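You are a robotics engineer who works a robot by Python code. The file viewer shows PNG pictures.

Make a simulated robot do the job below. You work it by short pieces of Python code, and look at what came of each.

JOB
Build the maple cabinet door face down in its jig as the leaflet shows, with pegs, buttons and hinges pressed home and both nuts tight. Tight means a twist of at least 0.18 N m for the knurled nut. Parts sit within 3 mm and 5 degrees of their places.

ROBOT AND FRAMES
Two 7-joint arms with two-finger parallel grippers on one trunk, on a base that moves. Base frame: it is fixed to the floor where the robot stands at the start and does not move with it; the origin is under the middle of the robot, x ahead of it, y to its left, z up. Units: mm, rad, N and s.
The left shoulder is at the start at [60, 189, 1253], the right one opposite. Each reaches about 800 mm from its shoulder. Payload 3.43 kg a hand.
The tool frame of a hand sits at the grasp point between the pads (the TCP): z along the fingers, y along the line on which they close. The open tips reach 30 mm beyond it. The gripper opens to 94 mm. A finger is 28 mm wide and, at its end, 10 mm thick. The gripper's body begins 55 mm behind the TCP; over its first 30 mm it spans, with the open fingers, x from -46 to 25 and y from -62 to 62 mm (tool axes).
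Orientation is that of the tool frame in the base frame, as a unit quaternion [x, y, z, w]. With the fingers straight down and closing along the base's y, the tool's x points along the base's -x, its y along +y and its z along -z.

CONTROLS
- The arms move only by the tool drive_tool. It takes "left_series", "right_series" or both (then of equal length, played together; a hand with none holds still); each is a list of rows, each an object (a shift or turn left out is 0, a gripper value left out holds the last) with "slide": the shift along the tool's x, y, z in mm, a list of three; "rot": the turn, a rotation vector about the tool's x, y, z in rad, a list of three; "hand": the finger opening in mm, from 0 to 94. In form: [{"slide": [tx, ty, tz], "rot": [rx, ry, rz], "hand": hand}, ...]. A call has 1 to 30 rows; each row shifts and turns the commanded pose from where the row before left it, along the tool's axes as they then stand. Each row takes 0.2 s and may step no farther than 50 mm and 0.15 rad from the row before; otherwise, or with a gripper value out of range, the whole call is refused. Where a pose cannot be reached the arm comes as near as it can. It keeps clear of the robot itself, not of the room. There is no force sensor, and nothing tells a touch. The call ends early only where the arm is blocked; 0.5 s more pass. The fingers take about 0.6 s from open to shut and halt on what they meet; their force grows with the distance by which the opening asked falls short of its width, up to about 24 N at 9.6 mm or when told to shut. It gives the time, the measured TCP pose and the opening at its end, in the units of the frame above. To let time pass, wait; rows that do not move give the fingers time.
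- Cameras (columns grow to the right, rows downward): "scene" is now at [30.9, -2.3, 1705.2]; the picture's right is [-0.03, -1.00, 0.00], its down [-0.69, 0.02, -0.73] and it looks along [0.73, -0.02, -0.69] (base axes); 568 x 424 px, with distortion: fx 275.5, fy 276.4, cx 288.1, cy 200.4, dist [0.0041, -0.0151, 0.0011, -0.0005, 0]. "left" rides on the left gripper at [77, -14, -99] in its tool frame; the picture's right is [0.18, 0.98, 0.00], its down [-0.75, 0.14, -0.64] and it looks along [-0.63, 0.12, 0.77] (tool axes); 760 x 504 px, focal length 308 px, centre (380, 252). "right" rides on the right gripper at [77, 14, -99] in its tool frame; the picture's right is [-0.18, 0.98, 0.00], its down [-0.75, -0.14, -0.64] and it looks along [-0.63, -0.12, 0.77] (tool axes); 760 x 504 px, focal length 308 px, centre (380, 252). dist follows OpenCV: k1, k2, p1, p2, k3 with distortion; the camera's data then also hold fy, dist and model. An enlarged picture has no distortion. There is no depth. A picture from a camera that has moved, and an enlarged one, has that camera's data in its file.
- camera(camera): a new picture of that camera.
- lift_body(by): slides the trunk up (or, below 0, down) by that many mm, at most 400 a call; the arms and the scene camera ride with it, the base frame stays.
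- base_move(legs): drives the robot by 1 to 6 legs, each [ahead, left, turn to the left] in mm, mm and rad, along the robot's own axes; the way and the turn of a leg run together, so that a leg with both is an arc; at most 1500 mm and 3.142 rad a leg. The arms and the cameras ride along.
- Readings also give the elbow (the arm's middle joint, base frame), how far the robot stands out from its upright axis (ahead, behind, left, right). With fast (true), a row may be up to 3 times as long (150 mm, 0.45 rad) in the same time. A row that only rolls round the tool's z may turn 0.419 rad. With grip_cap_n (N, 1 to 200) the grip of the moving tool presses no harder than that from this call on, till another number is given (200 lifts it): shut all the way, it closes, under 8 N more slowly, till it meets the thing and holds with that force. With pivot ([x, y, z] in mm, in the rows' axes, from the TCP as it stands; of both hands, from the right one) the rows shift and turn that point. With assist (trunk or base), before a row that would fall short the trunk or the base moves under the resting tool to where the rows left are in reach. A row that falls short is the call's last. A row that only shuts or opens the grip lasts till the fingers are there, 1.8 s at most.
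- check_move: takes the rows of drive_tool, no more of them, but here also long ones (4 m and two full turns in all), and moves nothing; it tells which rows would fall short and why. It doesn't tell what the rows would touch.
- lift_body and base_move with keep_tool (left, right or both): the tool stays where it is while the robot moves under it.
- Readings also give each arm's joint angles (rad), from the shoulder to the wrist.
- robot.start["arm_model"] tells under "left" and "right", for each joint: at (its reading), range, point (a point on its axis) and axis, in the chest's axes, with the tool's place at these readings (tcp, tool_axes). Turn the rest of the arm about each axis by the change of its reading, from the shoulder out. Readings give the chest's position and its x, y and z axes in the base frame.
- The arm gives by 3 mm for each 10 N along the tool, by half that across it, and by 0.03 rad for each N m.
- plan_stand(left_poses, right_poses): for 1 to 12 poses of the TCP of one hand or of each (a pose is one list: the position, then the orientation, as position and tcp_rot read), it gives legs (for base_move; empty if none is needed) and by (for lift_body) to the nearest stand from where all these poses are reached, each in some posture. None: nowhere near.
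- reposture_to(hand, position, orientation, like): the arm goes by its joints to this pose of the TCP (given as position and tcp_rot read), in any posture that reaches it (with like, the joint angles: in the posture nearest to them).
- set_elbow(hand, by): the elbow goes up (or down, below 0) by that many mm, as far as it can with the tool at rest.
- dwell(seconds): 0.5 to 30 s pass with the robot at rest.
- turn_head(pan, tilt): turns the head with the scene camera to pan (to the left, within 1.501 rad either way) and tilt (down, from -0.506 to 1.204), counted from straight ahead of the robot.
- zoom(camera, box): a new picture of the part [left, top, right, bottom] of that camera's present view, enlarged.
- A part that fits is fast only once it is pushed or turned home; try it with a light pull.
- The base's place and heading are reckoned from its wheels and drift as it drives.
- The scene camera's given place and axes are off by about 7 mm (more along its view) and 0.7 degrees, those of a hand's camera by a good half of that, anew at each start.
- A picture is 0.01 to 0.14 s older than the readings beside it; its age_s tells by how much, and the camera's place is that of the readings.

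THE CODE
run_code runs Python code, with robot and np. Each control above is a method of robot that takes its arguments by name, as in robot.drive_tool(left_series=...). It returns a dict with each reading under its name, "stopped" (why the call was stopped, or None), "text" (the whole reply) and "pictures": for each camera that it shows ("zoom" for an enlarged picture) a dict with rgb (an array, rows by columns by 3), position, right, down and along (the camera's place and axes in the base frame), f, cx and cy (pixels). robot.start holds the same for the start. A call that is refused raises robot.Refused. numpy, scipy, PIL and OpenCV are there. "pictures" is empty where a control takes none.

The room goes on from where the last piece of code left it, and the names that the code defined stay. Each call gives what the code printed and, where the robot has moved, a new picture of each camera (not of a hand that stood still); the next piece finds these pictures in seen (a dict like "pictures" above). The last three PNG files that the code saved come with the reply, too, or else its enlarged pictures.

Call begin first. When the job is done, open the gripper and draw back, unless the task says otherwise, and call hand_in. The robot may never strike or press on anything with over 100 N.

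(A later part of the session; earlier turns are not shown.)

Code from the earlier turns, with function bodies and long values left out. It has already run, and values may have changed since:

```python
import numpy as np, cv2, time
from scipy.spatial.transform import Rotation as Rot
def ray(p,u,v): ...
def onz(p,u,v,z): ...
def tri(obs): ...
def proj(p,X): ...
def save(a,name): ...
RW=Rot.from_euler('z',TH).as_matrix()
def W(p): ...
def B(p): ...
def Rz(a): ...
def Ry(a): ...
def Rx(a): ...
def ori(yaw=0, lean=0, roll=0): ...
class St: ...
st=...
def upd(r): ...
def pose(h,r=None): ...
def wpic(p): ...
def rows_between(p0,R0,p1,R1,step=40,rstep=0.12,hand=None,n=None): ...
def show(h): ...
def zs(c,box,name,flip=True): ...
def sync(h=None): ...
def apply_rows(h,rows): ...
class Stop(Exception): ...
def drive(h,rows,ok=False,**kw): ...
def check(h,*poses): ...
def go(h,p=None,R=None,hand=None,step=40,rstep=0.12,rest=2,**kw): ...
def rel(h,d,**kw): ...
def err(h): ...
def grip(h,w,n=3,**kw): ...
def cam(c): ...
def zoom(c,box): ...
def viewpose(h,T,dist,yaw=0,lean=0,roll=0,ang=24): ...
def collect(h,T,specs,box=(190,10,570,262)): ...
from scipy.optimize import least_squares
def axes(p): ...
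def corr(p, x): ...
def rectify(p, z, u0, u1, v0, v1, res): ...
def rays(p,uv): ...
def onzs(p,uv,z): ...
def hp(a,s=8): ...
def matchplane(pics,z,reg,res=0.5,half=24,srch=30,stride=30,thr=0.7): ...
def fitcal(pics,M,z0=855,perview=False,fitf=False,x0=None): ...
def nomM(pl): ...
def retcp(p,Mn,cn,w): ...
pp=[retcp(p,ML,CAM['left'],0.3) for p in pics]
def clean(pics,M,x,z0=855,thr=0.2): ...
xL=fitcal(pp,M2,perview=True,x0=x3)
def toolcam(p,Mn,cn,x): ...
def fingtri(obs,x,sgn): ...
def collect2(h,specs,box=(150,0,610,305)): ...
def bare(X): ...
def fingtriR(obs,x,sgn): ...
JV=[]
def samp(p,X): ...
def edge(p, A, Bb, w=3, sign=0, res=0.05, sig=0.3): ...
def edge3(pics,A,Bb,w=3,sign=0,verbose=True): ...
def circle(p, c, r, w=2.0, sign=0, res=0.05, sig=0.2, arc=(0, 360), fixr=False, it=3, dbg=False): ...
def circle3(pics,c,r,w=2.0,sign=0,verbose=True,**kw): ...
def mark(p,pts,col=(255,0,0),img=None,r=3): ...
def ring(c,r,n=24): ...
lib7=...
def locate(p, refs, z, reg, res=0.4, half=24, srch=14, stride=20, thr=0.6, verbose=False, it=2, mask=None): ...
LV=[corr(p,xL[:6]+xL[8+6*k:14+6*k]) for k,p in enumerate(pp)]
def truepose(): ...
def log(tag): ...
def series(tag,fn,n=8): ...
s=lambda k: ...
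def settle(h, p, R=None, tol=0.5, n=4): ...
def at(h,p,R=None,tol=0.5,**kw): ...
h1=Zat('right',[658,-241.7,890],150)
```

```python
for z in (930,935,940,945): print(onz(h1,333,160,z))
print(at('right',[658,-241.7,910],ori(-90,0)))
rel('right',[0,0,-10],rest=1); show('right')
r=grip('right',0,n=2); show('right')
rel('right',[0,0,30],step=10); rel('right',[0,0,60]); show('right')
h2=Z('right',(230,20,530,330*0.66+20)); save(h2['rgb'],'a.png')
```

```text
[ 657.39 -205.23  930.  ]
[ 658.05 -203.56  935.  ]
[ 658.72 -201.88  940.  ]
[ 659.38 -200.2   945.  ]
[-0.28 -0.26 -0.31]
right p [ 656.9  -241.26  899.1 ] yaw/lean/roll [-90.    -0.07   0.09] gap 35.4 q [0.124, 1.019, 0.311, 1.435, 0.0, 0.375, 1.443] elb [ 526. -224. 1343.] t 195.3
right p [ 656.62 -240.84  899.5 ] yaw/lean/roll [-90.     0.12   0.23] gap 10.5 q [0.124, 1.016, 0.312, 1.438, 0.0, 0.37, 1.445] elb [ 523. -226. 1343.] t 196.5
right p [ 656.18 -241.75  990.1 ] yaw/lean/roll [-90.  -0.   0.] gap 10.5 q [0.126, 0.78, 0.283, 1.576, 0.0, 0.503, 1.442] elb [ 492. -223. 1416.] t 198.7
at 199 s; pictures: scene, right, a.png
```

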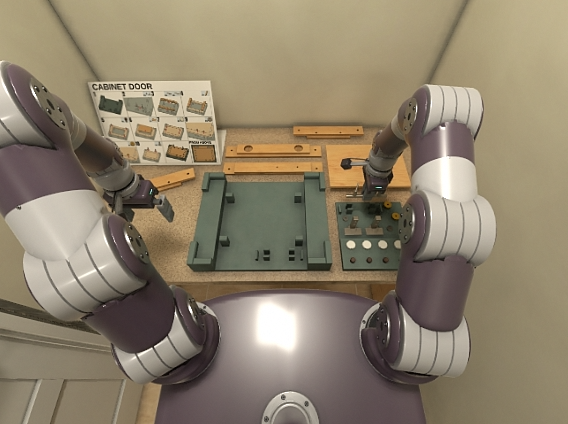

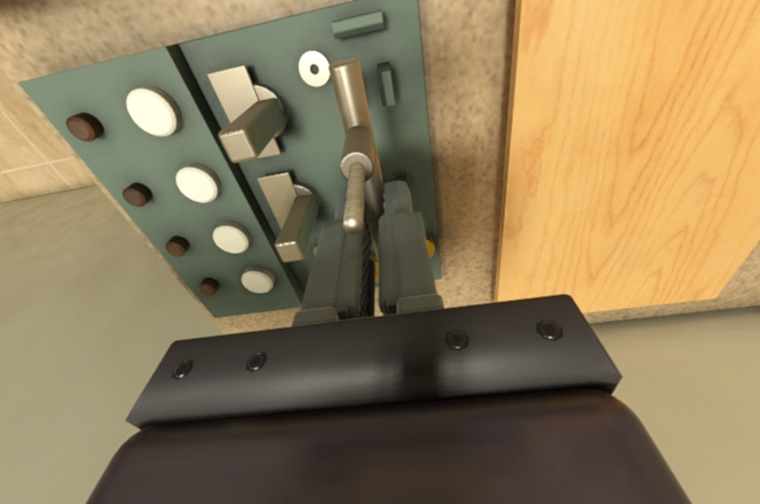

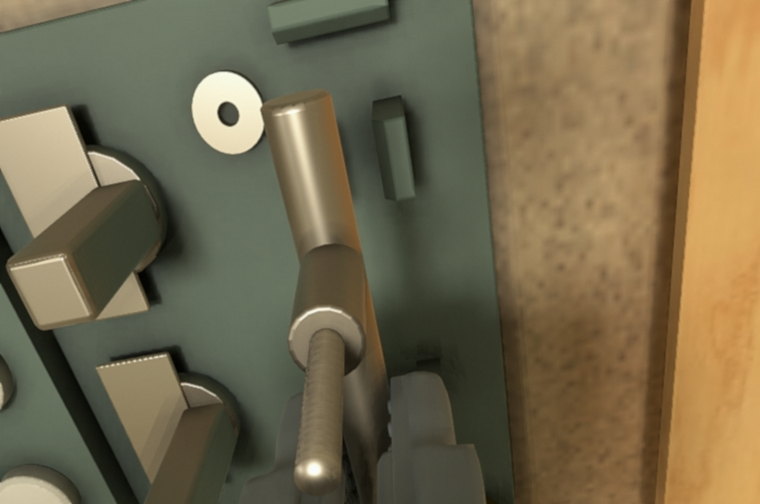

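```python
q=intool(h2); print('post',onz(q,327,341,-6.3),'tip',onz(q,316,475,-35.5),'bar end top',onz(q,297,101,18.7))
mv('right',[658,-241.7,1030],rest=0); mv('right',[490.2,33.2,1030],ori(-90,0),rest=0)
print(at('right',[490.2,33.2,950],ori(-90,0))); show('right')
h3=Z('right',(230,0,530,200)); 
save(mark(h3,[[490.2+s*6.4,v,876.5] for s in (-1,1) for v in (62.5,80.5,3.3)]+[[490.2+s*14,97.5,876.5] for s in (-1,1)]),'a.png')
save(top(h3,876.5,460,520,30,120,0.12,5),'b.png')
```

```text
post [38.97  0.85 -6.3 ] tip [ 36.5    0.71 -35.5 ] bar end top [64.63  1.03 18.7 ]
[-0.92 -0.29 -0.4 ]
right p [489.33  33.39 949.4 ] yaw/lean/roll [-90.     0.03   0.16] gap 10.5 q [-0.705, 0.672, 0.476, 1.815, -0.003, 0.176, 2.278] elb [ 425.  -21. 1415.] t 205.3
at 205 s; pictures: scene, right, a.png, b.png
```

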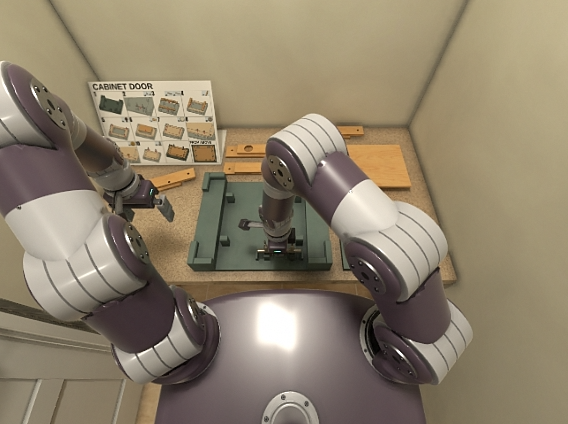

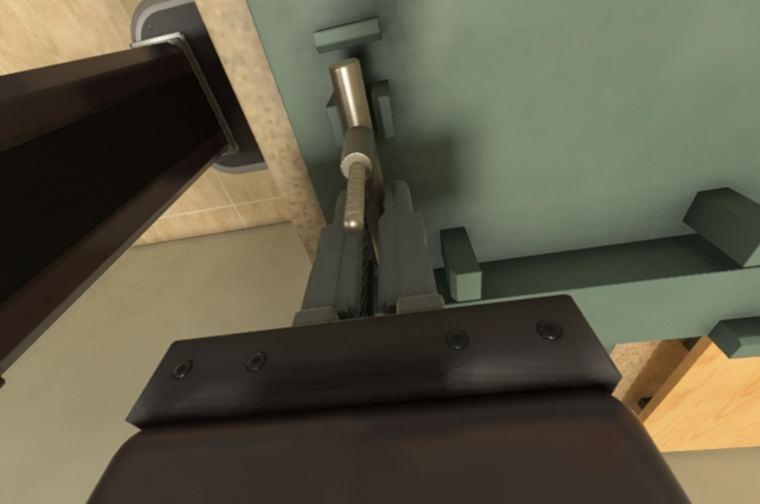

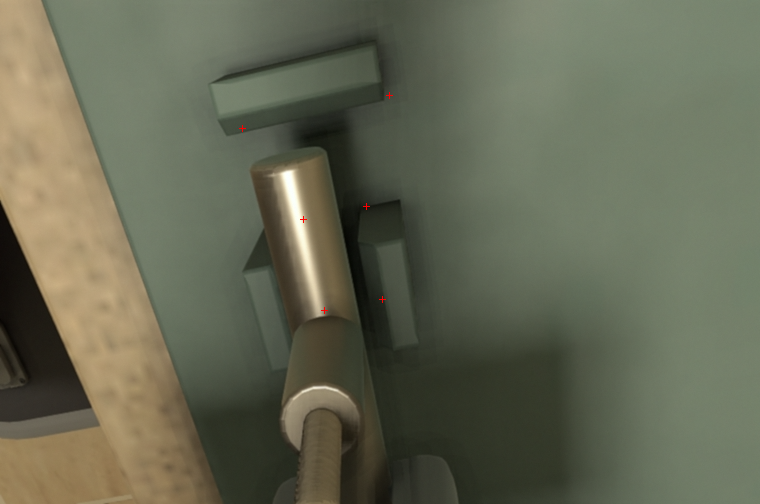

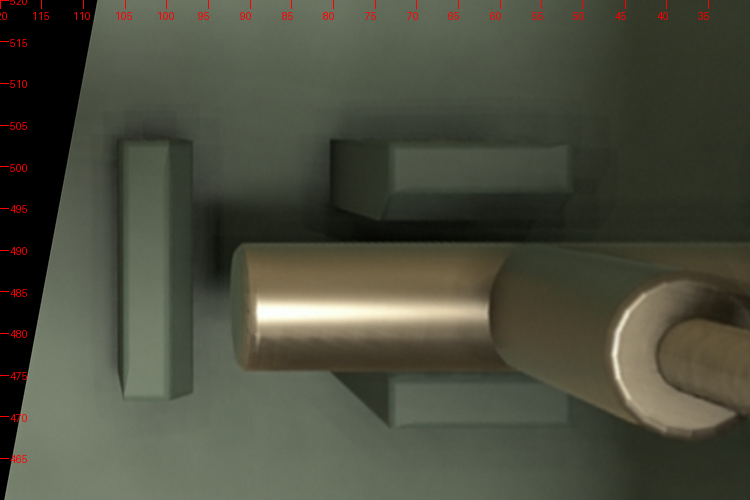

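```python
print(at('right',[487.7,32.5,936],ori(-90,0))); show('right')
h3=Z('right',(230,0,530,200)); 
save(h3['rgb'],'a.png')
save(top(h3,876.5,460,520,30,120,0.12,5),'b.png')
```

```text
[-1.03  0.41  1.53]
right p [486.13  33.39 938.5 ] yaw/lean/roll [-90.     0.03   0.16] gap 10.5 q [-0.709, 0.702, 0.49, 1.801, -0.003, 0.148, 2.281] elb [ 428.  -15. 1405.] t 208.2
at 208 s; pictures: scene, right, a.png, b.png
```

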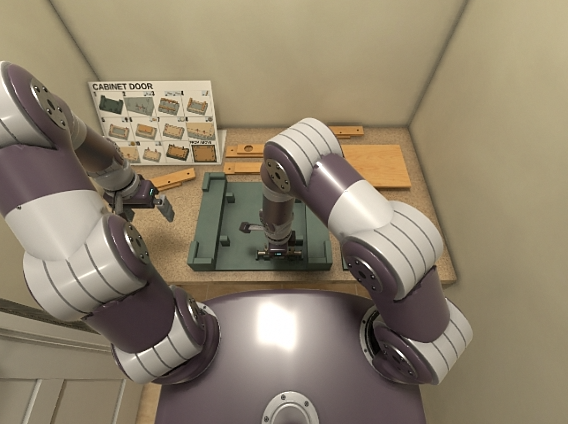

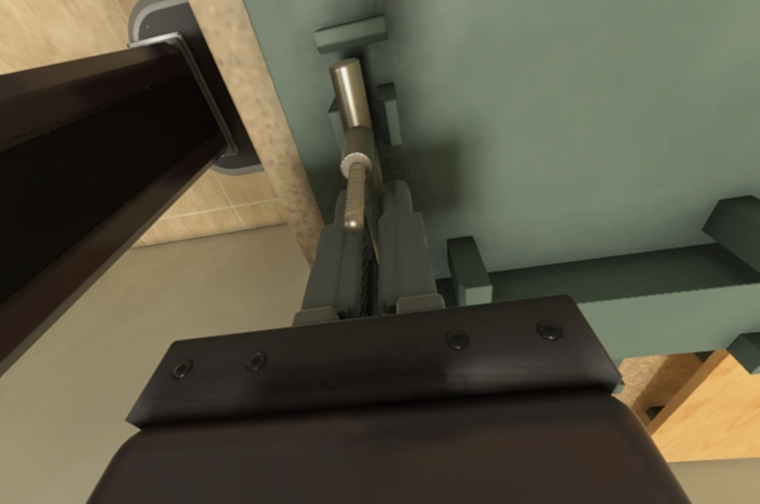

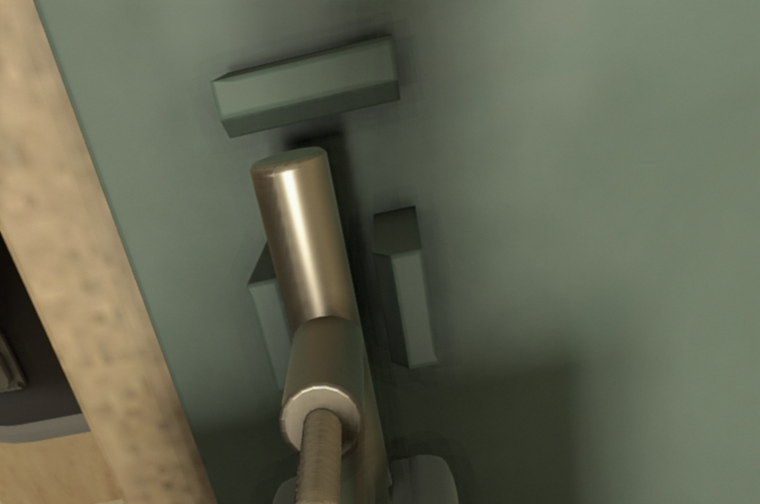

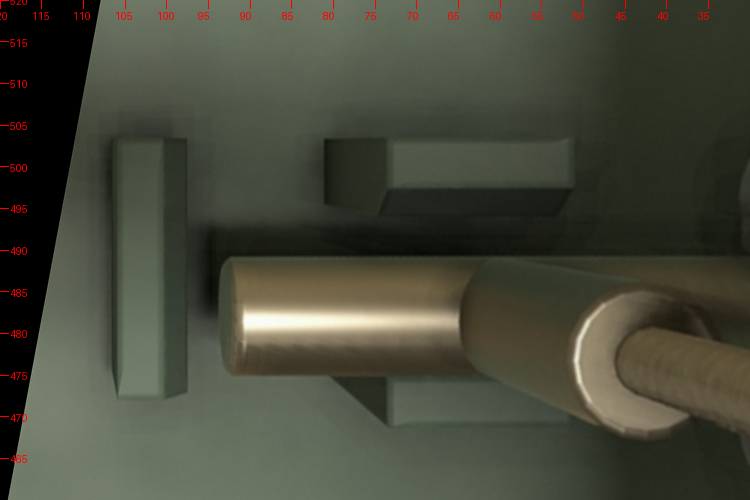

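```python
rel('right',[1.1,0,0],rest=0); rel('right',[0,0,-15],step=8,rest=0); show('right'); print(C('right')['tcp'][0])
t=C('right')['tcp'][0]
rel('right',[0,0,908-t[2]],step=6,rest=1); show('right'); print(C('right')['tcp'][0])
h3=Z('right',(230,0,530,200)); 
save(h3['rgb'],'a.png')
```

```text
right p [489.28  32.98 922.6 ] yaw/lean/roll [-90.     0.12   0.23] gap 10.5 q [-0.707, 0.745, 0.501, 1.768, -0.017, 0.126, 2.293] elb [ 435.  -11. 1391.] t 209.4
[489.31  32.24 922.04]
right p [488.65  34.17 907.8 ] yaw/lean/roll [-90.     0.09   0.07] gap 10.5 q [-0.705, 0.789, 0.506, 1.735, -0.005, 0.112, 2.279] elb [ 440.  -10. 1378.] t 210.3
[489.21  33.52 907.67]
at 210 s; pictures: scene, right, a.png
```

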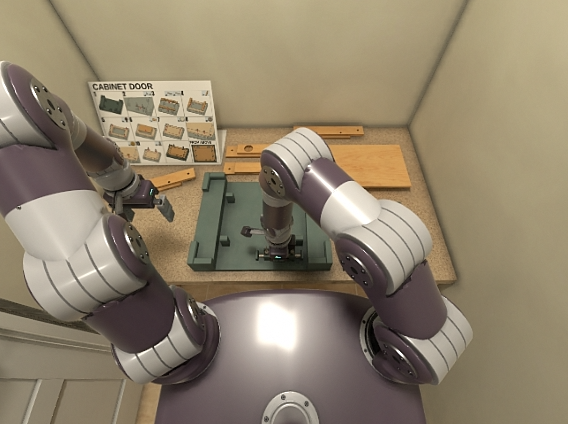

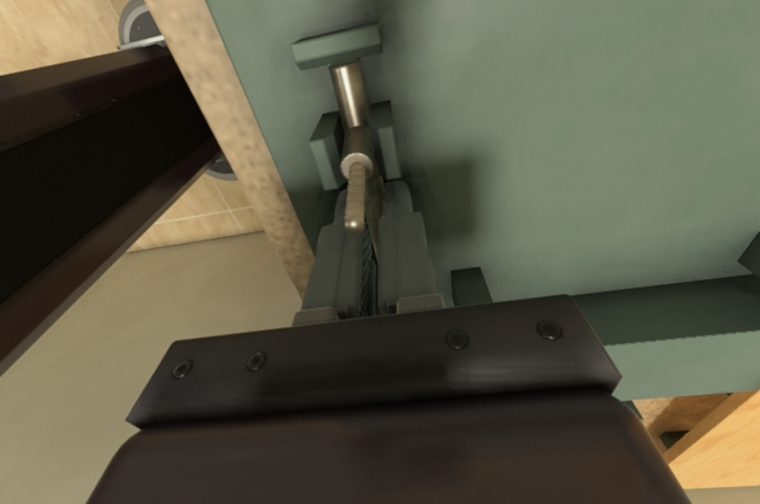

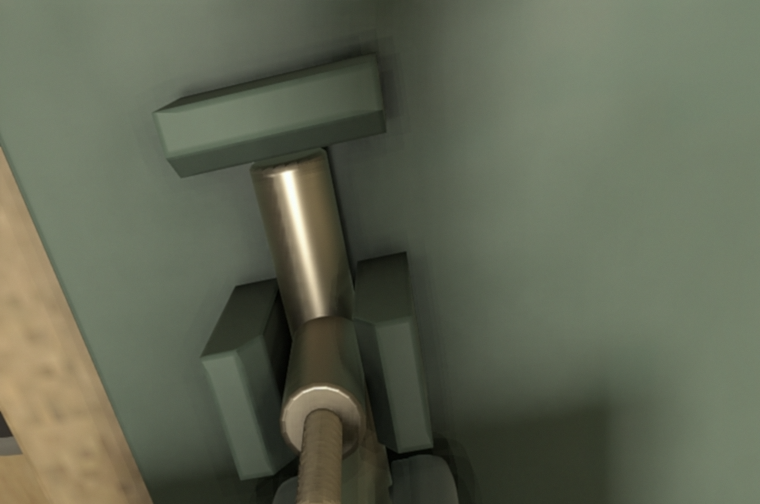

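```python
grip('right',32,n=2); rel('right',[0,0,40],step=15,rest=0); rel('right',[0,0,50],rest=3)
grip('right',94,n=3)
ha=Zat('right',[489,33,915],130)
mv('right',[520,33,1010],ori(0,0),rest=5); hb=Zat('right',[489,33,915],170)
save(ha['rgb'],'a.png'); save(hb['rgb'],'b.png')
```

```text
at 219 s; pictures: scene, right, a.png, b.png
```

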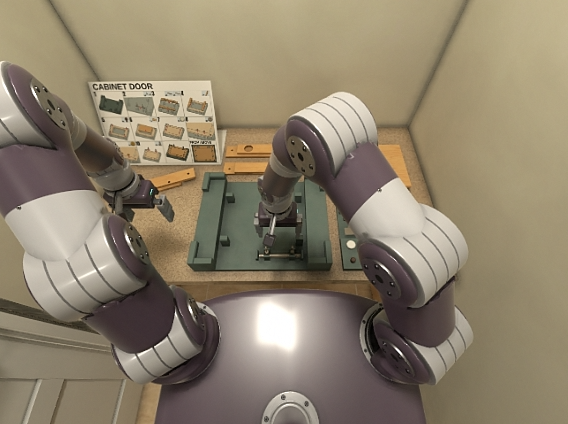

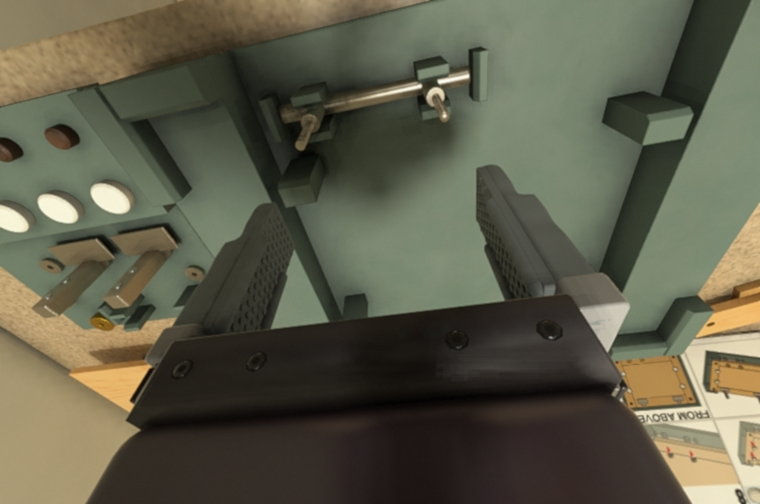

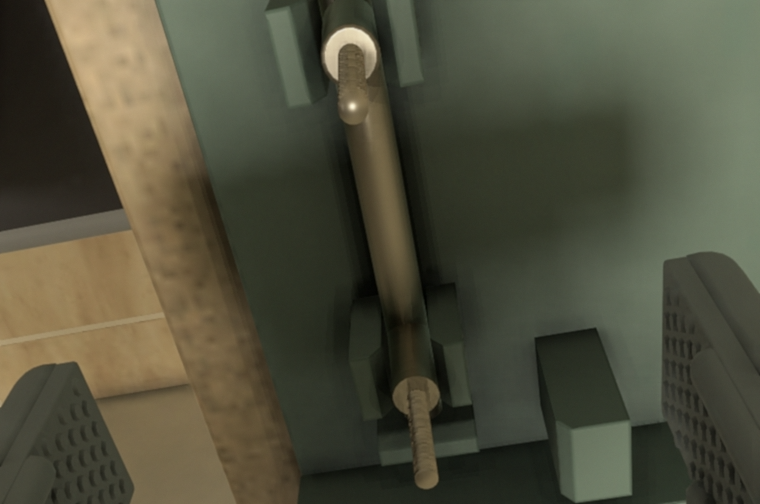

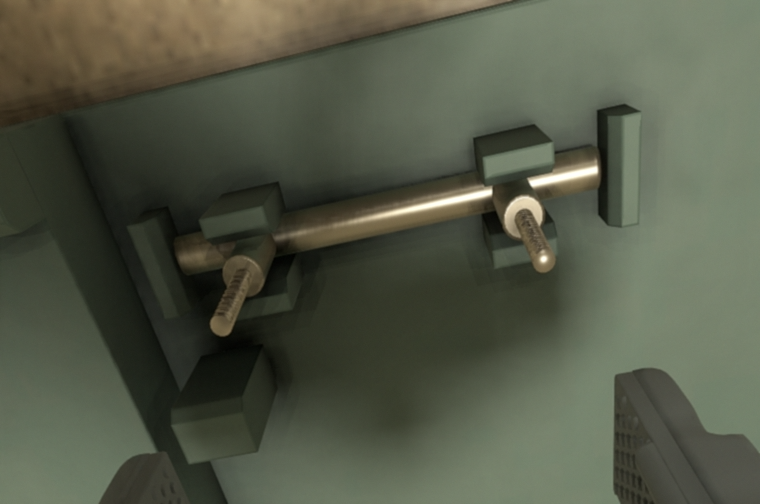

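```python
print('L post',tri([(ha,350,54),(hb,523,217)]),'L tip',tri([(ha,353,110),(hb,543,262)]))
print('R post',tri([(ha,416,396),(hb,243,276)]),'R tip',tri([(ha,427,478),(hb,220,326)]))
mv('right',[520,33,1100],rest=0); mv('right',[480,-300,1100],ori(0,0),rest=0)
print(check('left',([760,90,1060],ori(0,0))))
print(robot.plan_stand(left_poses=[list(B([870,90,900]))+list(Rot.from_matrix(RW@ori(90,0)).as_quat()),list(B([490,90,940]))+list(Rot.from_matrix(RW@ori(90,0)).as_quat())])['text'])
s=zoom('scene',(210,110,420,200))
```

```text
L post (array([490.5 ,  71.35, 910.83]), [0.24, 0.24]) L tip (array([491.92,  70.93, 945.65]), [0.2, 0.2])
R post (array([490.61,  -5.95, 912.82]), [0.02, 0.02]) R tip (array([492.19,  -6.24, 945.43]), [0.11, 0.11])
every row is in reach
legs: [[300.0, -225.0, 0.0]]
by: 100.0
at 222 s; pictures: scene, right, 372_zoom.png
```

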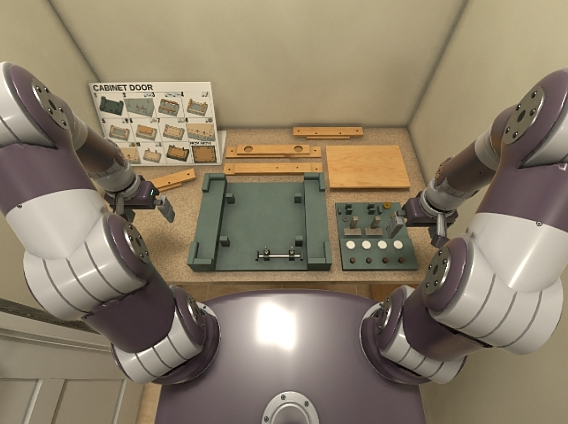

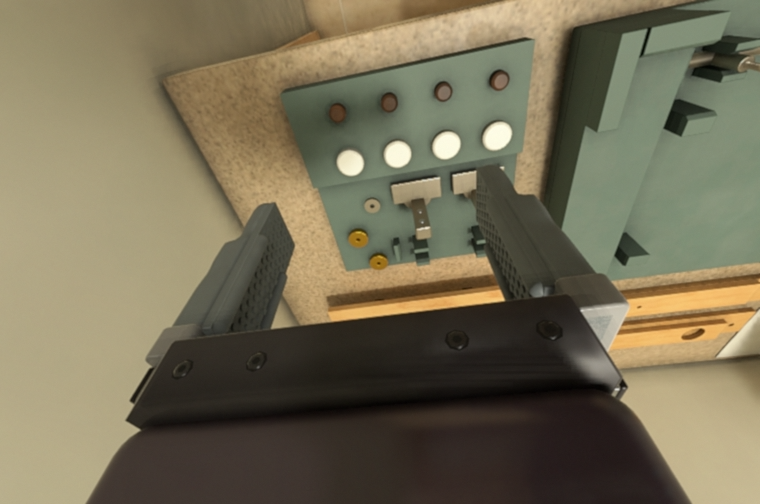

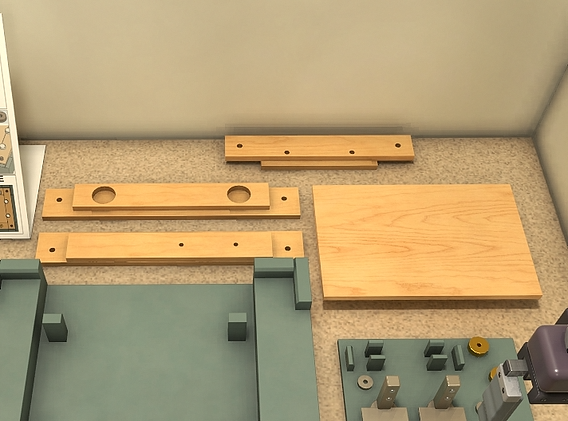

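```python
mv('left',[520,150,1080],ori(0,0),rest=0)
r=upd(robot.base_move(legs=[[180,0,0]])); print(r['stopped'],r['robot x, y, heading'],W(r['chest position'])); sync()
mv('left',[800,90,1050],ori(0,0),rest=5); show('left')
S1=C('left')
mv('left',[880,90,1030],ori(0,0),rest=5); show('left')
S2=C('left')
save(top(S1,880,790,990,-130,300,0.4,20),'a.png'); save(top(S2,880,790,990,-130,300,0.4,20),'b.png')
```

```text
None [326.8, 116.3, 0.353] [ 349.49   -0.3  1253.4 ]
left p [ 800.36   91.04 1051.  ] yaw/lean/roll [-0.03  0.02  0.11] gap 93.6 q [-0.241, 0.611, 0.202, 1.765, 0.0, 0.564, 0.241] elb [ 632.  134. 1466.] t 228.8
left p [ 881.59   91.41 1031.1 ] yaw/lean/roll [-0.03  0.02  0.11] gap 93.6 q [-0.202, 0.876, 0.112, 1.414, 0.0, 0.738, 0.204] elb [ 674.  134. 1414.] t 230.5
at 231 s; pictures: scene, right, left, a.png, b.png
```

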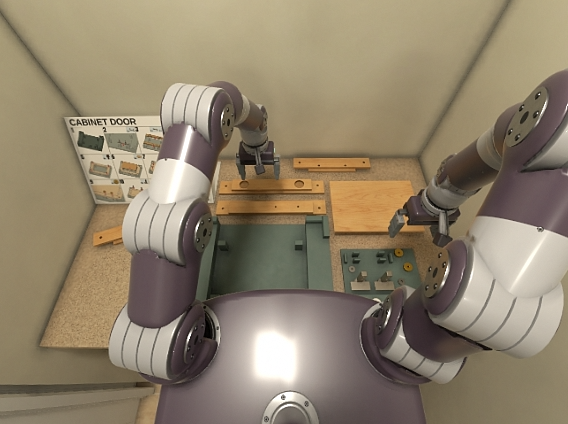

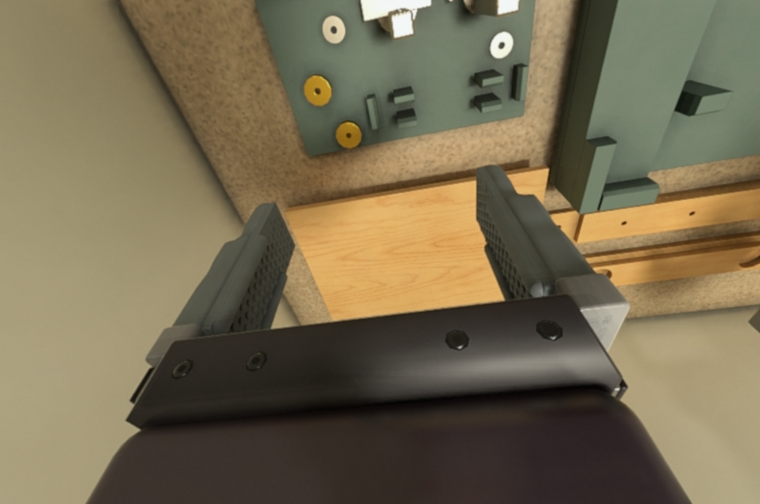

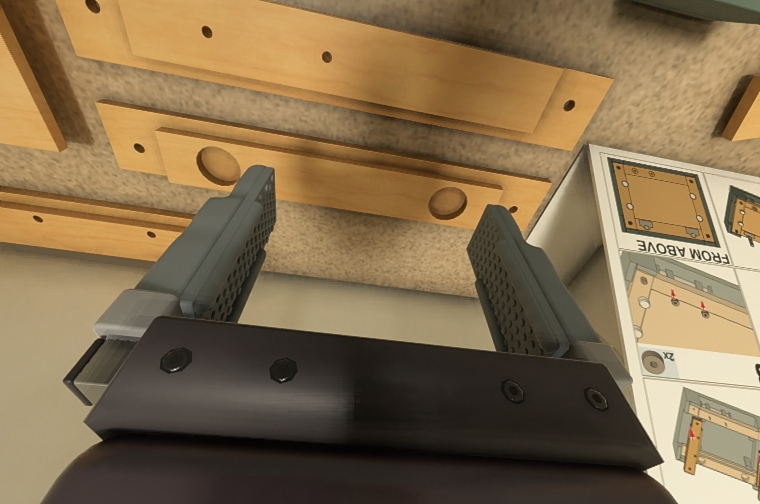

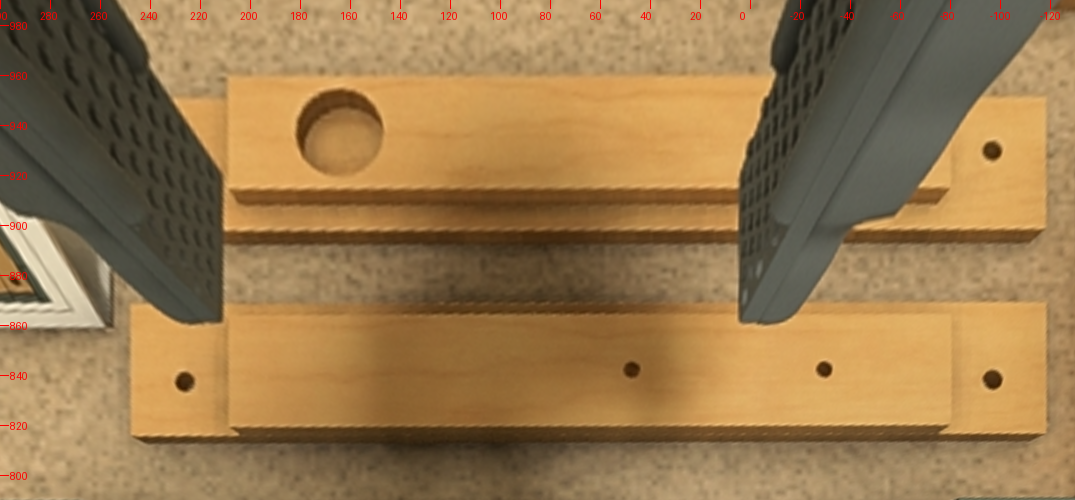

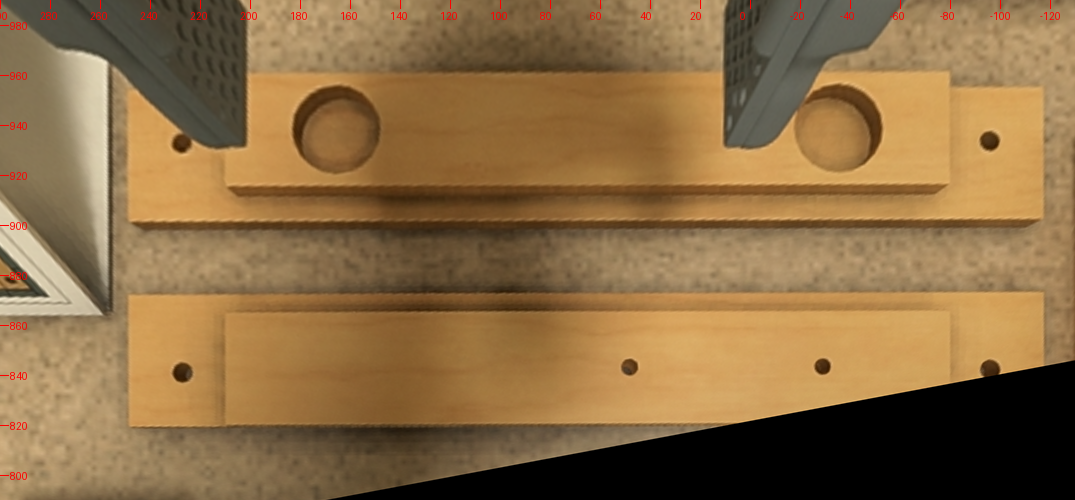

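```python
mv('left',[880,60,1010],ori(-90,0),rest=5); S3=C('left')
mv('left',[880,90,1010],ori(90,0),rest=5); S4=C('left')
SS=[S1,S2,S3,S4]
for n,c,r in [('hs hole1',[843,48,880],3.2),('hs hole2',[843,-29,880],3.2),('hs pegL',[845,234,870],3.8),('hs pegR',[846,-102,870],3.8),('cupL',[938,165,880],17.5),('cupR',[938,-35,880],17.5),('gs pegR',[939,-102,870],3.8),('gs pegL',[938,234,870],3.8)]:
    print(n,end=' '); circle3(SS,c,r,3,sign=1)
save(top(S3,880,790,990,-130,300,0.4,20),'a.png'); save(top(S4,880,790,990,-130,300,0.4,20),'b.png')
```

```text
hs hole1 centre [843.35  48.08 877.89] dia 6.21 n 4 res 0.54
hs hole2 centre [843.42 -29.83 877.88] dia 5.53 n 3 res 0.54
hs pegL centre [842.94 235.09 866.39] dia 7.12 n 2 res 0.25
hs pegR centre [ 843.36 -103.99  868.56] dia 7.32 n 3 res 0.47
cupL centre [939.09 165.88 877.47] dia 34.83 n 3 res 0.49
cupR centre [939.28 -35.74 877.89] dia 35.02 n 2 res 0.54
gs pegR centre [ 939.49 -104.28  867.97] dia 7.11 n 3 res 0.39
gs pegL centre [939.23 234.86 866.96] dia 6.59 n 3 res 0.32
at 241 s; pictures: scene, left, a.png, b.png
```

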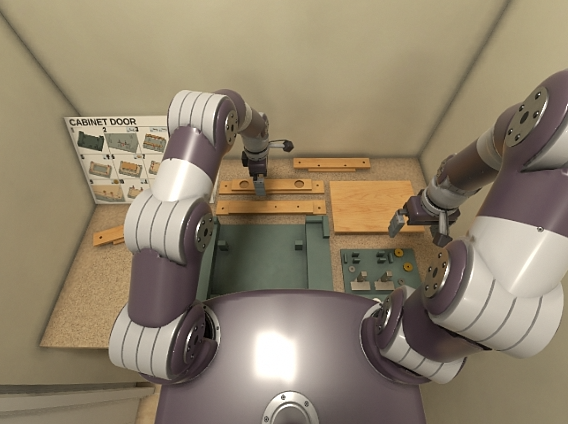

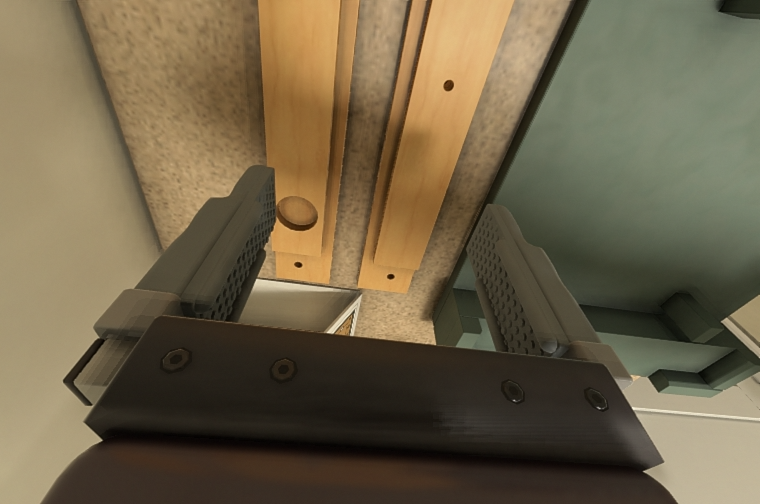

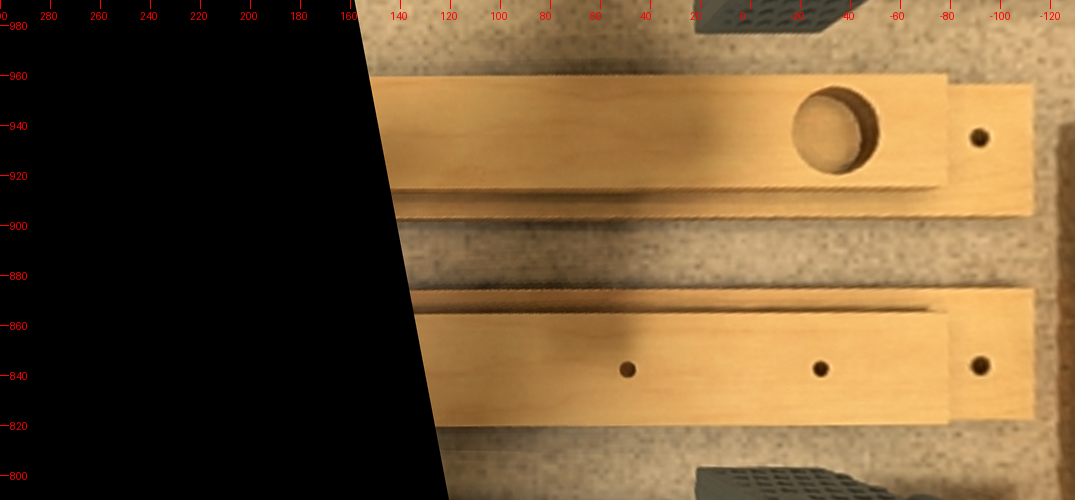

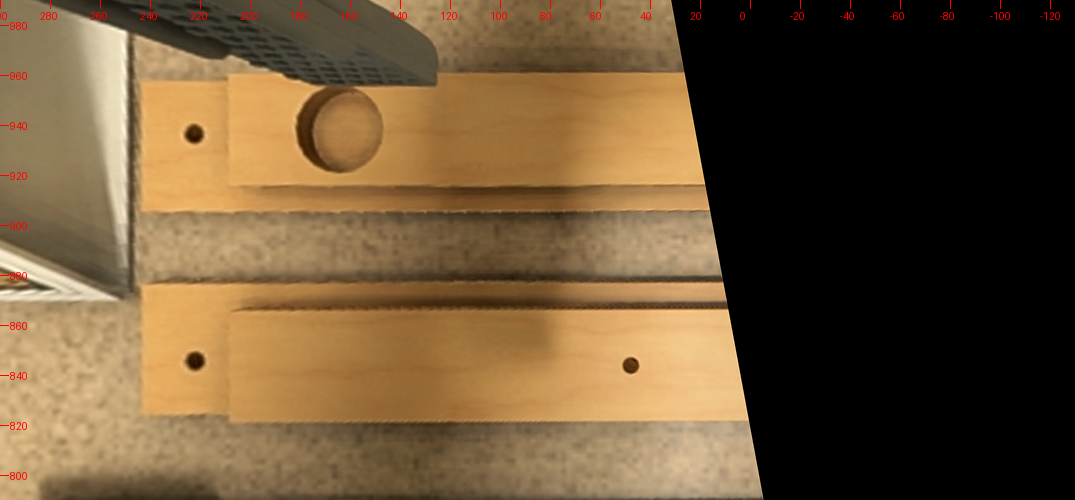

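```python
mv('left',[700,89,1060],ori(0,0),rest=5); J1=C('left')
mv('left',[660,100,1090],ori(0,0),rest=5); J2=C('left')
def jigback(p,z=913.8):
    o={}
    for n,A,Bb,w in [('Rledge',[640,-51.5,z],[740,-51.5,z],4),('Lledge',[640,229,z],[740,229,z],4),('Rback',[758,-58,z],[758,-95,z],3),('Lback',[758,236,z],[758,272,z],3),('Rside',[715,-104,z],[750,-104,z],3),('Lside',[715,281,z],[750,281,z],3),('floorback',[777,20,876.4],[777,160,876.4],4)]:
        e=edge(p,A,Bb,w)
        if e is not None: o[n]=(round(float(abs(e[0]@e[2])),1),round(float(e[1]),2))
    return o
for p in (JV[0][0],JV[2][0],J1,J2): print(jigback(p))
save(top(J1,913.8,660,800,-130,310,0.35,20),'a.png'); save(top(J2,913.8,660,800,-130,310,0.35,20),'b.png')
```

```text
{'Rledge': (51.2, 0.77), 'Lledge': (229.2, 0.87), 'Rback': (759.9, 0.62), 'Lback': (759.1, 0.58), 'Rside': (103.1, 0.9), 'Lside': (280.8, 0.74), 'floorback': (777.0, 0.13)}
{'Rledge': (50.5, 1.02), 'Lledge': (229.3, 0.91), 'Rback': (758.2, 0.82), 'Lback': (757.6, 0.11), 'Rside': (101.7, 1.15), 'Lside': (280.9, 0.98), 'floorback': (776.3, 0.3)}
{'Rledge': (51.3, 1.08), 'Lledge': (229.1, 0.92), 'Rback': (759.8, 0.98), 'Lback': (758.8, 0.85), 'Rside': (102.4, 1.19), 'Lside': (281.1, 1.04), 'floorback': (777.6, 0.38)}
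{'Rledge': (50.7, 0.96), 'Lledge': (228.7, 0.86), 'Rback': (760.1, 0.83), 'Lback': (760.9, 0.04), 'Rside': (101.7, 1.04), 'Lside': (280.1, 0.88), 'floorback': (777.8, 0.26)}
at 246 s; pictures: scene, left, a.png, b.png
```

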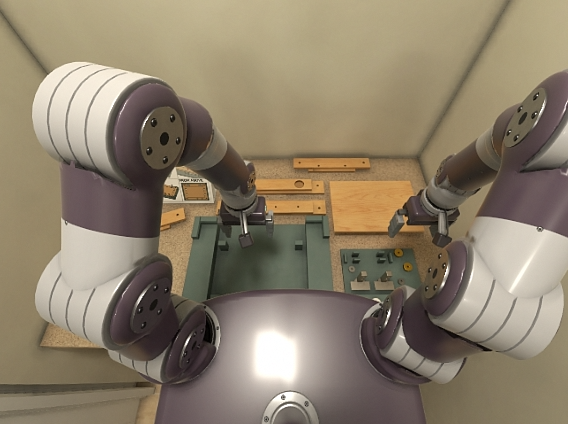

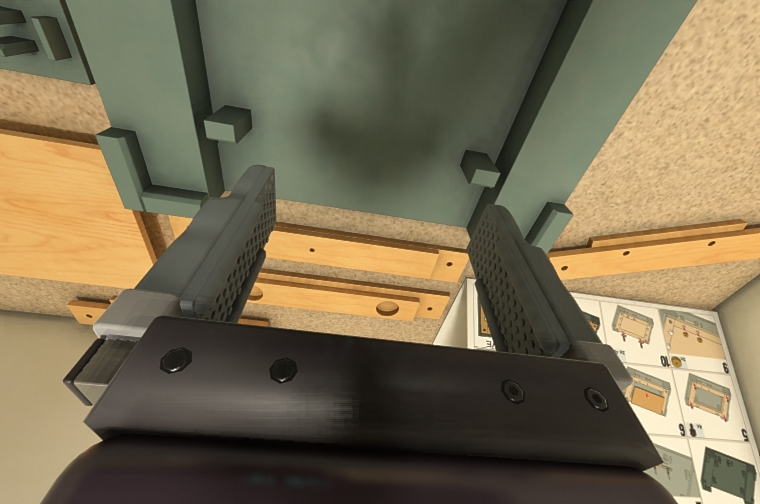

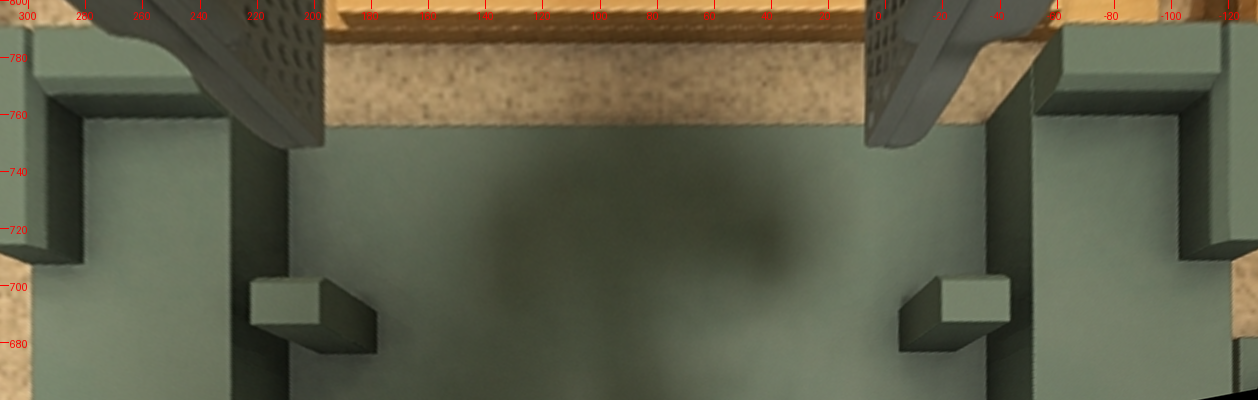

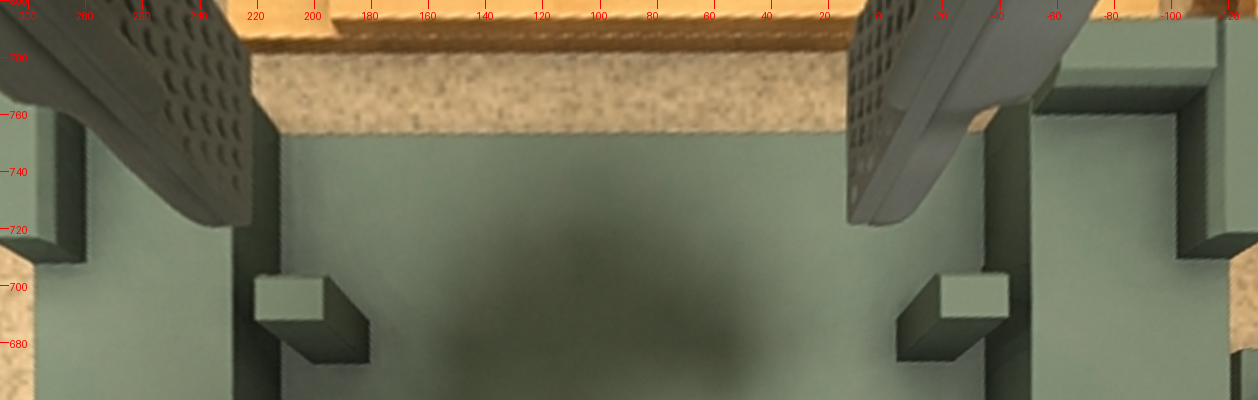

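```python
mv('left',[880,65,1020],ori(90,0),hand=70,rest=0)
print(check('left',([934.2,65.2,930],ori(90,0)),([934.2,65.2,891],ori(90,0))))
print(at('left',[934.2,65.2,915],ori(90.04,0))); show('left')
p=C('left'); save(top(p,869.3,860,990,0,200,0.25,10),'a.png')
```

```text
every row is in reach
[-1.86 -0.53  0.35]
left p [932.02  63.69 915.6 ] yaw/lean/roll [90.26  0.19  0.13] gap 69.6 q [-0.234, 1.332, 0.094, 0.895, -0.003, 0.82, 1.813] elb [ 717.  114. 1279.] t 253.2
at 253 s; pictures: scene, left, a.png
```

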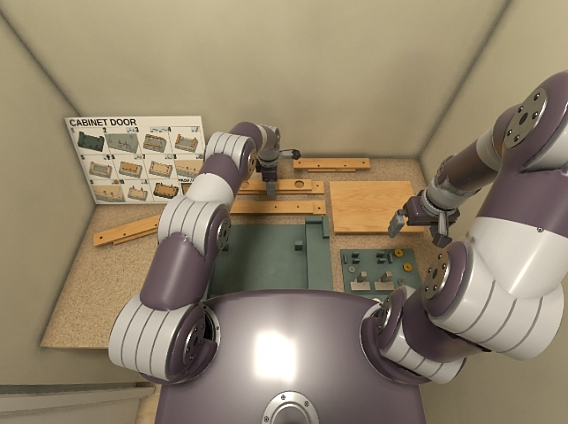

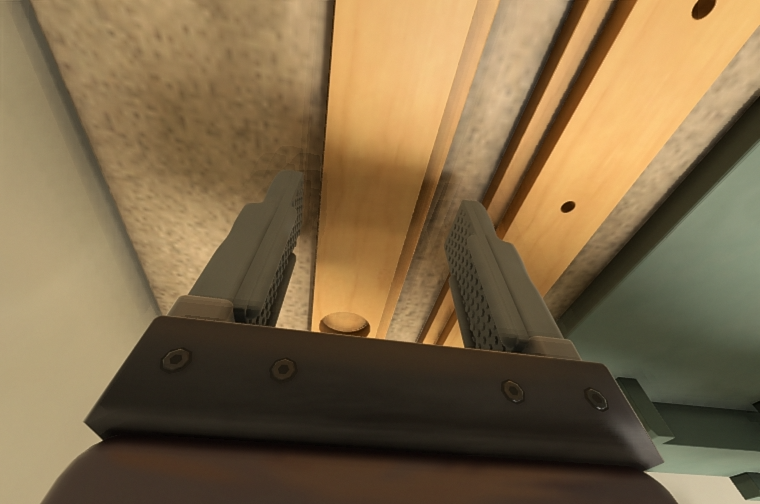

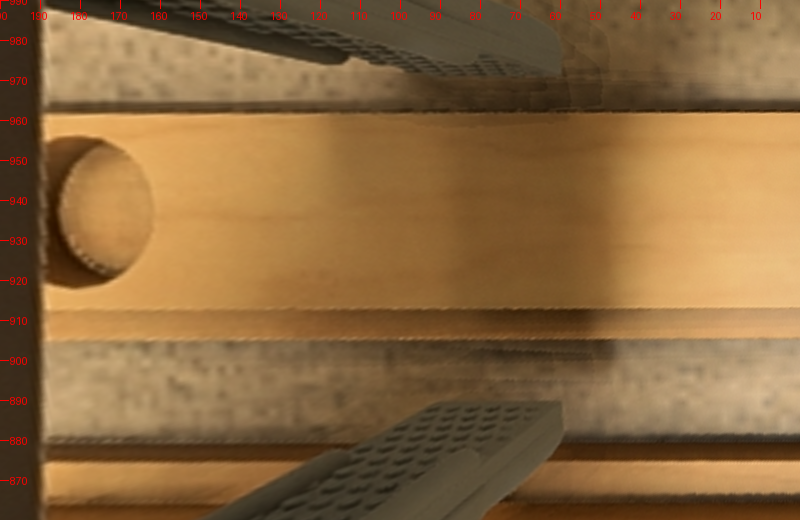

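```python
def settle(h,p,R=None,tol=0.6,n=10,gain=0.8):
    p=np.array(p,float); R=st.cmd[h][1] if R is None else R
    for k in range(n+1):
        t,Rm=C(h)['tcp']; e=p-t; dr=Rot.from_matrix(Rm.T@R).as_rotvec()
        if (np.abs(e).max()<tol and np.linalg.norm(dr)<np.radians(0.2)) or k==n: break
        drive(h,[{'slide':[float(x) for x in gain*Rm.T@e],'rot':[float(x) for x in (gain*dr if np.linalg.norm(dr)>np.radians(0.12) else 0*dr)]}])
    st.cmd[h]=(t,R); return t-p
def at(h,p,R=None,tol=0.6,**kw):
    R=st.cmd[h][1] if R is None else R
    mv(h,p,R,rest=2,**kw); return settle(h,p,R,tol)
def tcp(h): return C(h)['tcp'][0]
print(at('left',[933.4,65.2,896],ori(90.04,0)))
go('left',[933.4,65.2,891.3],rest=0); print(tcp('left'))
grip('left',0,n=0); show('left'); g0=C('left')
rel('left',[0,0,20],step=7,rest=0); rel('left',[0,0,80],rest=2); show('left')
g1=C('left')
def held_edges(p,z,xr,ys):
    q=intool(p); o=[]
    for y in ys:
        for xa,xb in xr:
            e=edge(q,[xa,y,z],[xb,y,z],3); o.append(None if e is None else (round(float(e[0][1]),2),round(float(e[1]),2)))
    return o
zt=g0['tcp'][0][2]-878.3
for g in (g0,g1): print(held_edges(g,zt,[(55,70),(20,35),(-65,-45)],[-28,18]))
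```

```text
[ 2.06 -0.52 -0.86]
[932.99  64.85 891.05]
left p [932.51  64.15 891.2 ] yaw/lean/roll [89.84 -0.07  0.09] gap 54.7 q [-0.232, 1.403, 0.089, 0.838, 0.002, 0.812, 1.799] elb [ 715.  114. 1258.] t 261.0
left p [929.69  64.02 991.  ] yaw/lean/roll [89.91  0.09  0.07] gap 54.7 q [-0.234, 1.119, 0.112, 1.033, 0.0, 0.878, 1.801] elb [ 702.  119. 1344.] t 263.2
[(-28.2, 2.44), (-28.2, 2.15), (-27.85, 1.22), (17.45, 0.36), (17.75, 1.26), (18.4, 0.25)]
[(-28.15, 1.49), (-27.9, 0.31), (-30.95, 0.98), (17.45, 0.33), (17.75, 1.17), (18.3, 0.21)]
at 263 s; pictures: scene, left
```

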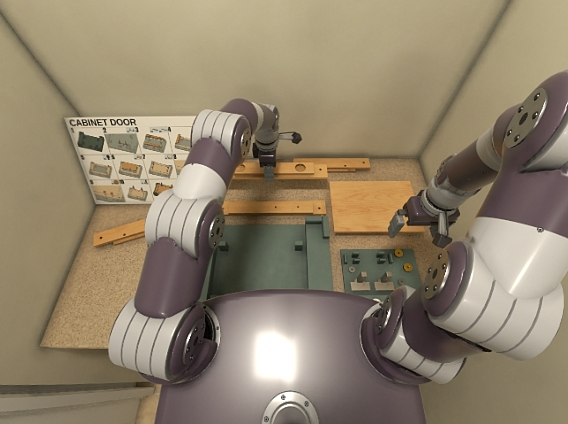

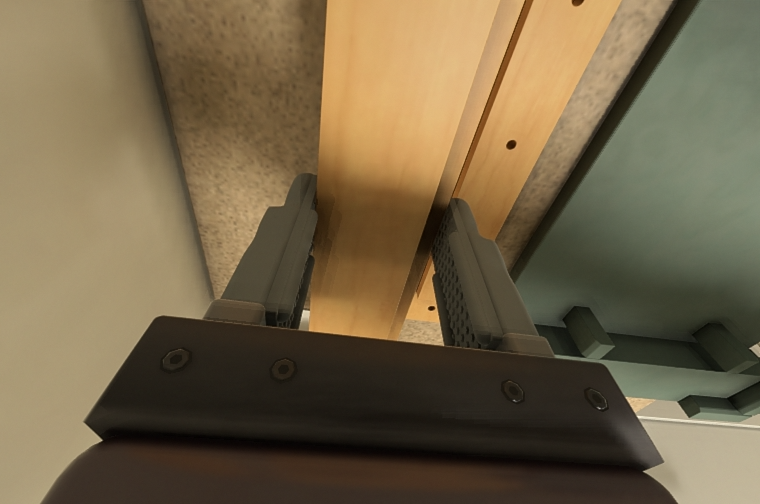

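```python
def settle(h,p,R=None,tol=0.6,n=8,gain=0.8,v=False):
    p=np.array(p,float); R=st.cmd[h][1] if R is None else R
    for k in range(n+1):
        t,Rm=C(h)['tcp']; e=p-t; dr=Rot.from_matrix(Rm.T@R).as_rotvec()
        if v: print('  e',e,np.degrees(dr),st.last['time_s'])
        if (np.abs(e).max()<tol and np.linalg.norm(dr)<np.radians(0.2)) or k==n: break
        drive(h,[{'slide':[float(x) for x in gain*Rm.T@e],'rot':[float(x) for x in (gain*dr if np.linalg.norm(dr)>np.radians(0.12) else 0*dr)]}])
    st.cmd[h]=(t,R); return t-p
mv('left',[930,66,1010],rest=0); mv('left',[731,88.5,1010],ori(89.9,0),step=25,rest=0)
mv('left',[730.8,88.5,972],ori(89.9,0),step=20,rest=2); settle('left',[730.8,88.5,972],ori(89.9,0),v=True)
s=zoom('scene',(180,190,340,310))
```

```text
e [1.7  0.94 1.23] [ 0.09  0.04 -0.05] 267.2
  e [-1.05 -1.17 -1.03] [0.11 0.02 0.01] 267.6
  e [-0.99 -0.73 -0.64] [0.1  0.03 0.01] 268.0
  e [0.2  0.39 0.06] [ 0.08  0.08 -0.06] 268.3
at 268 s; pictures: scene, left, 446_zoom.png
```

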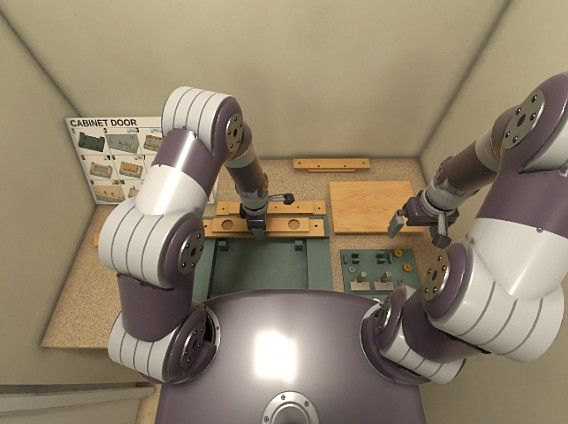

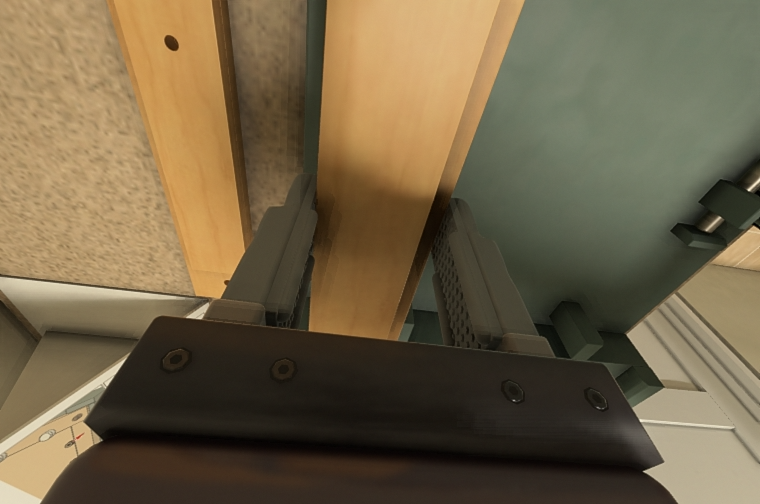

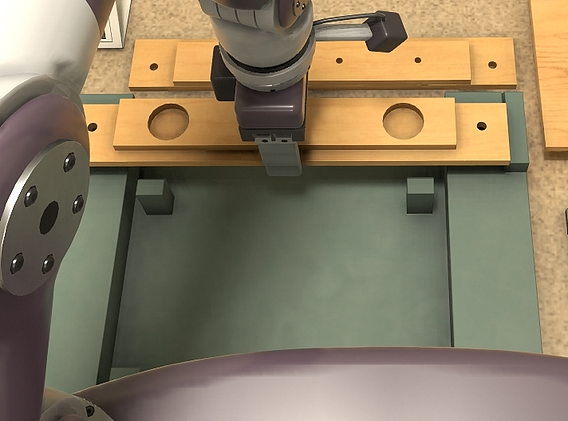

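```python
def settle(h,p,R=None,tol=0.6,n=8,gain=0.8,v=False):
    p=np.array(p,float); R=st.cmd[h][1] if R is None else R
    for k in range(n+1):
        t,Rm=C(h)['tcp']; e=p-t; dr=Rot.from_matrix(Rm.T@R).as_rotvec()
        if v: print('  e',e,np.degrees(dr),st.last['time_s'])
        if (np.abs(e).max()<tol and np.linalg.norm(dr)<np.radians(0.2)) or k==n: break
        drive(h,[{'slide':[float(x) for x in gain*Rm.T@e],'rot':[float(x) for x in (gain*dr if np.linalg.norm(dr)>np.radians(0.12) else 0*dr)]},{}])
    st.cmd[h]=(t,R); return t-p
go('left',[730.8,88.5,953],step=7,rest=1); show('left'); print(tcp('left'))
t=tcp('left'); rel('left',[0,0,944.0-t[2]],step=4,rest=1); show('left'); print(tcp('left'))
g2=C('left'); print(held_edges(g2,zt,[(55,70),(20,35),(-65,-45)],[-28,18]))
s=zoom('scene',(250,200,340,267))
```

```text
left p [730.19  90.   952.7 ] yaw/lean/roll [90.16 -0.32  0.06] gap 54.8 q [-0.298, 0.639, 0.501, 1.82, 0.042, 0.18, 1.829] elb [ 651.  115. 1417.] t 269.2
[730.55  89.52 953.15]
left p [731.22  87.6  944.3 ] yaw/lean/roll [89.91  0.47  0.33] gap 54.7 q [-0.304, 0.667, 0.503, 1.799, -0.037, 0.18, 1.911] elb [ 656.  112. 1410.] t 270.2
[730.9   88.38 944.65]
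[(-28.15, 2.17), (-28.15, 1.06), (-27.95, 0.84), (17.8, 0.38), (17.9, 1.25), (17.9, 0.32)]
at 270 s; pictures: scene, left, 454_zoom.png
```

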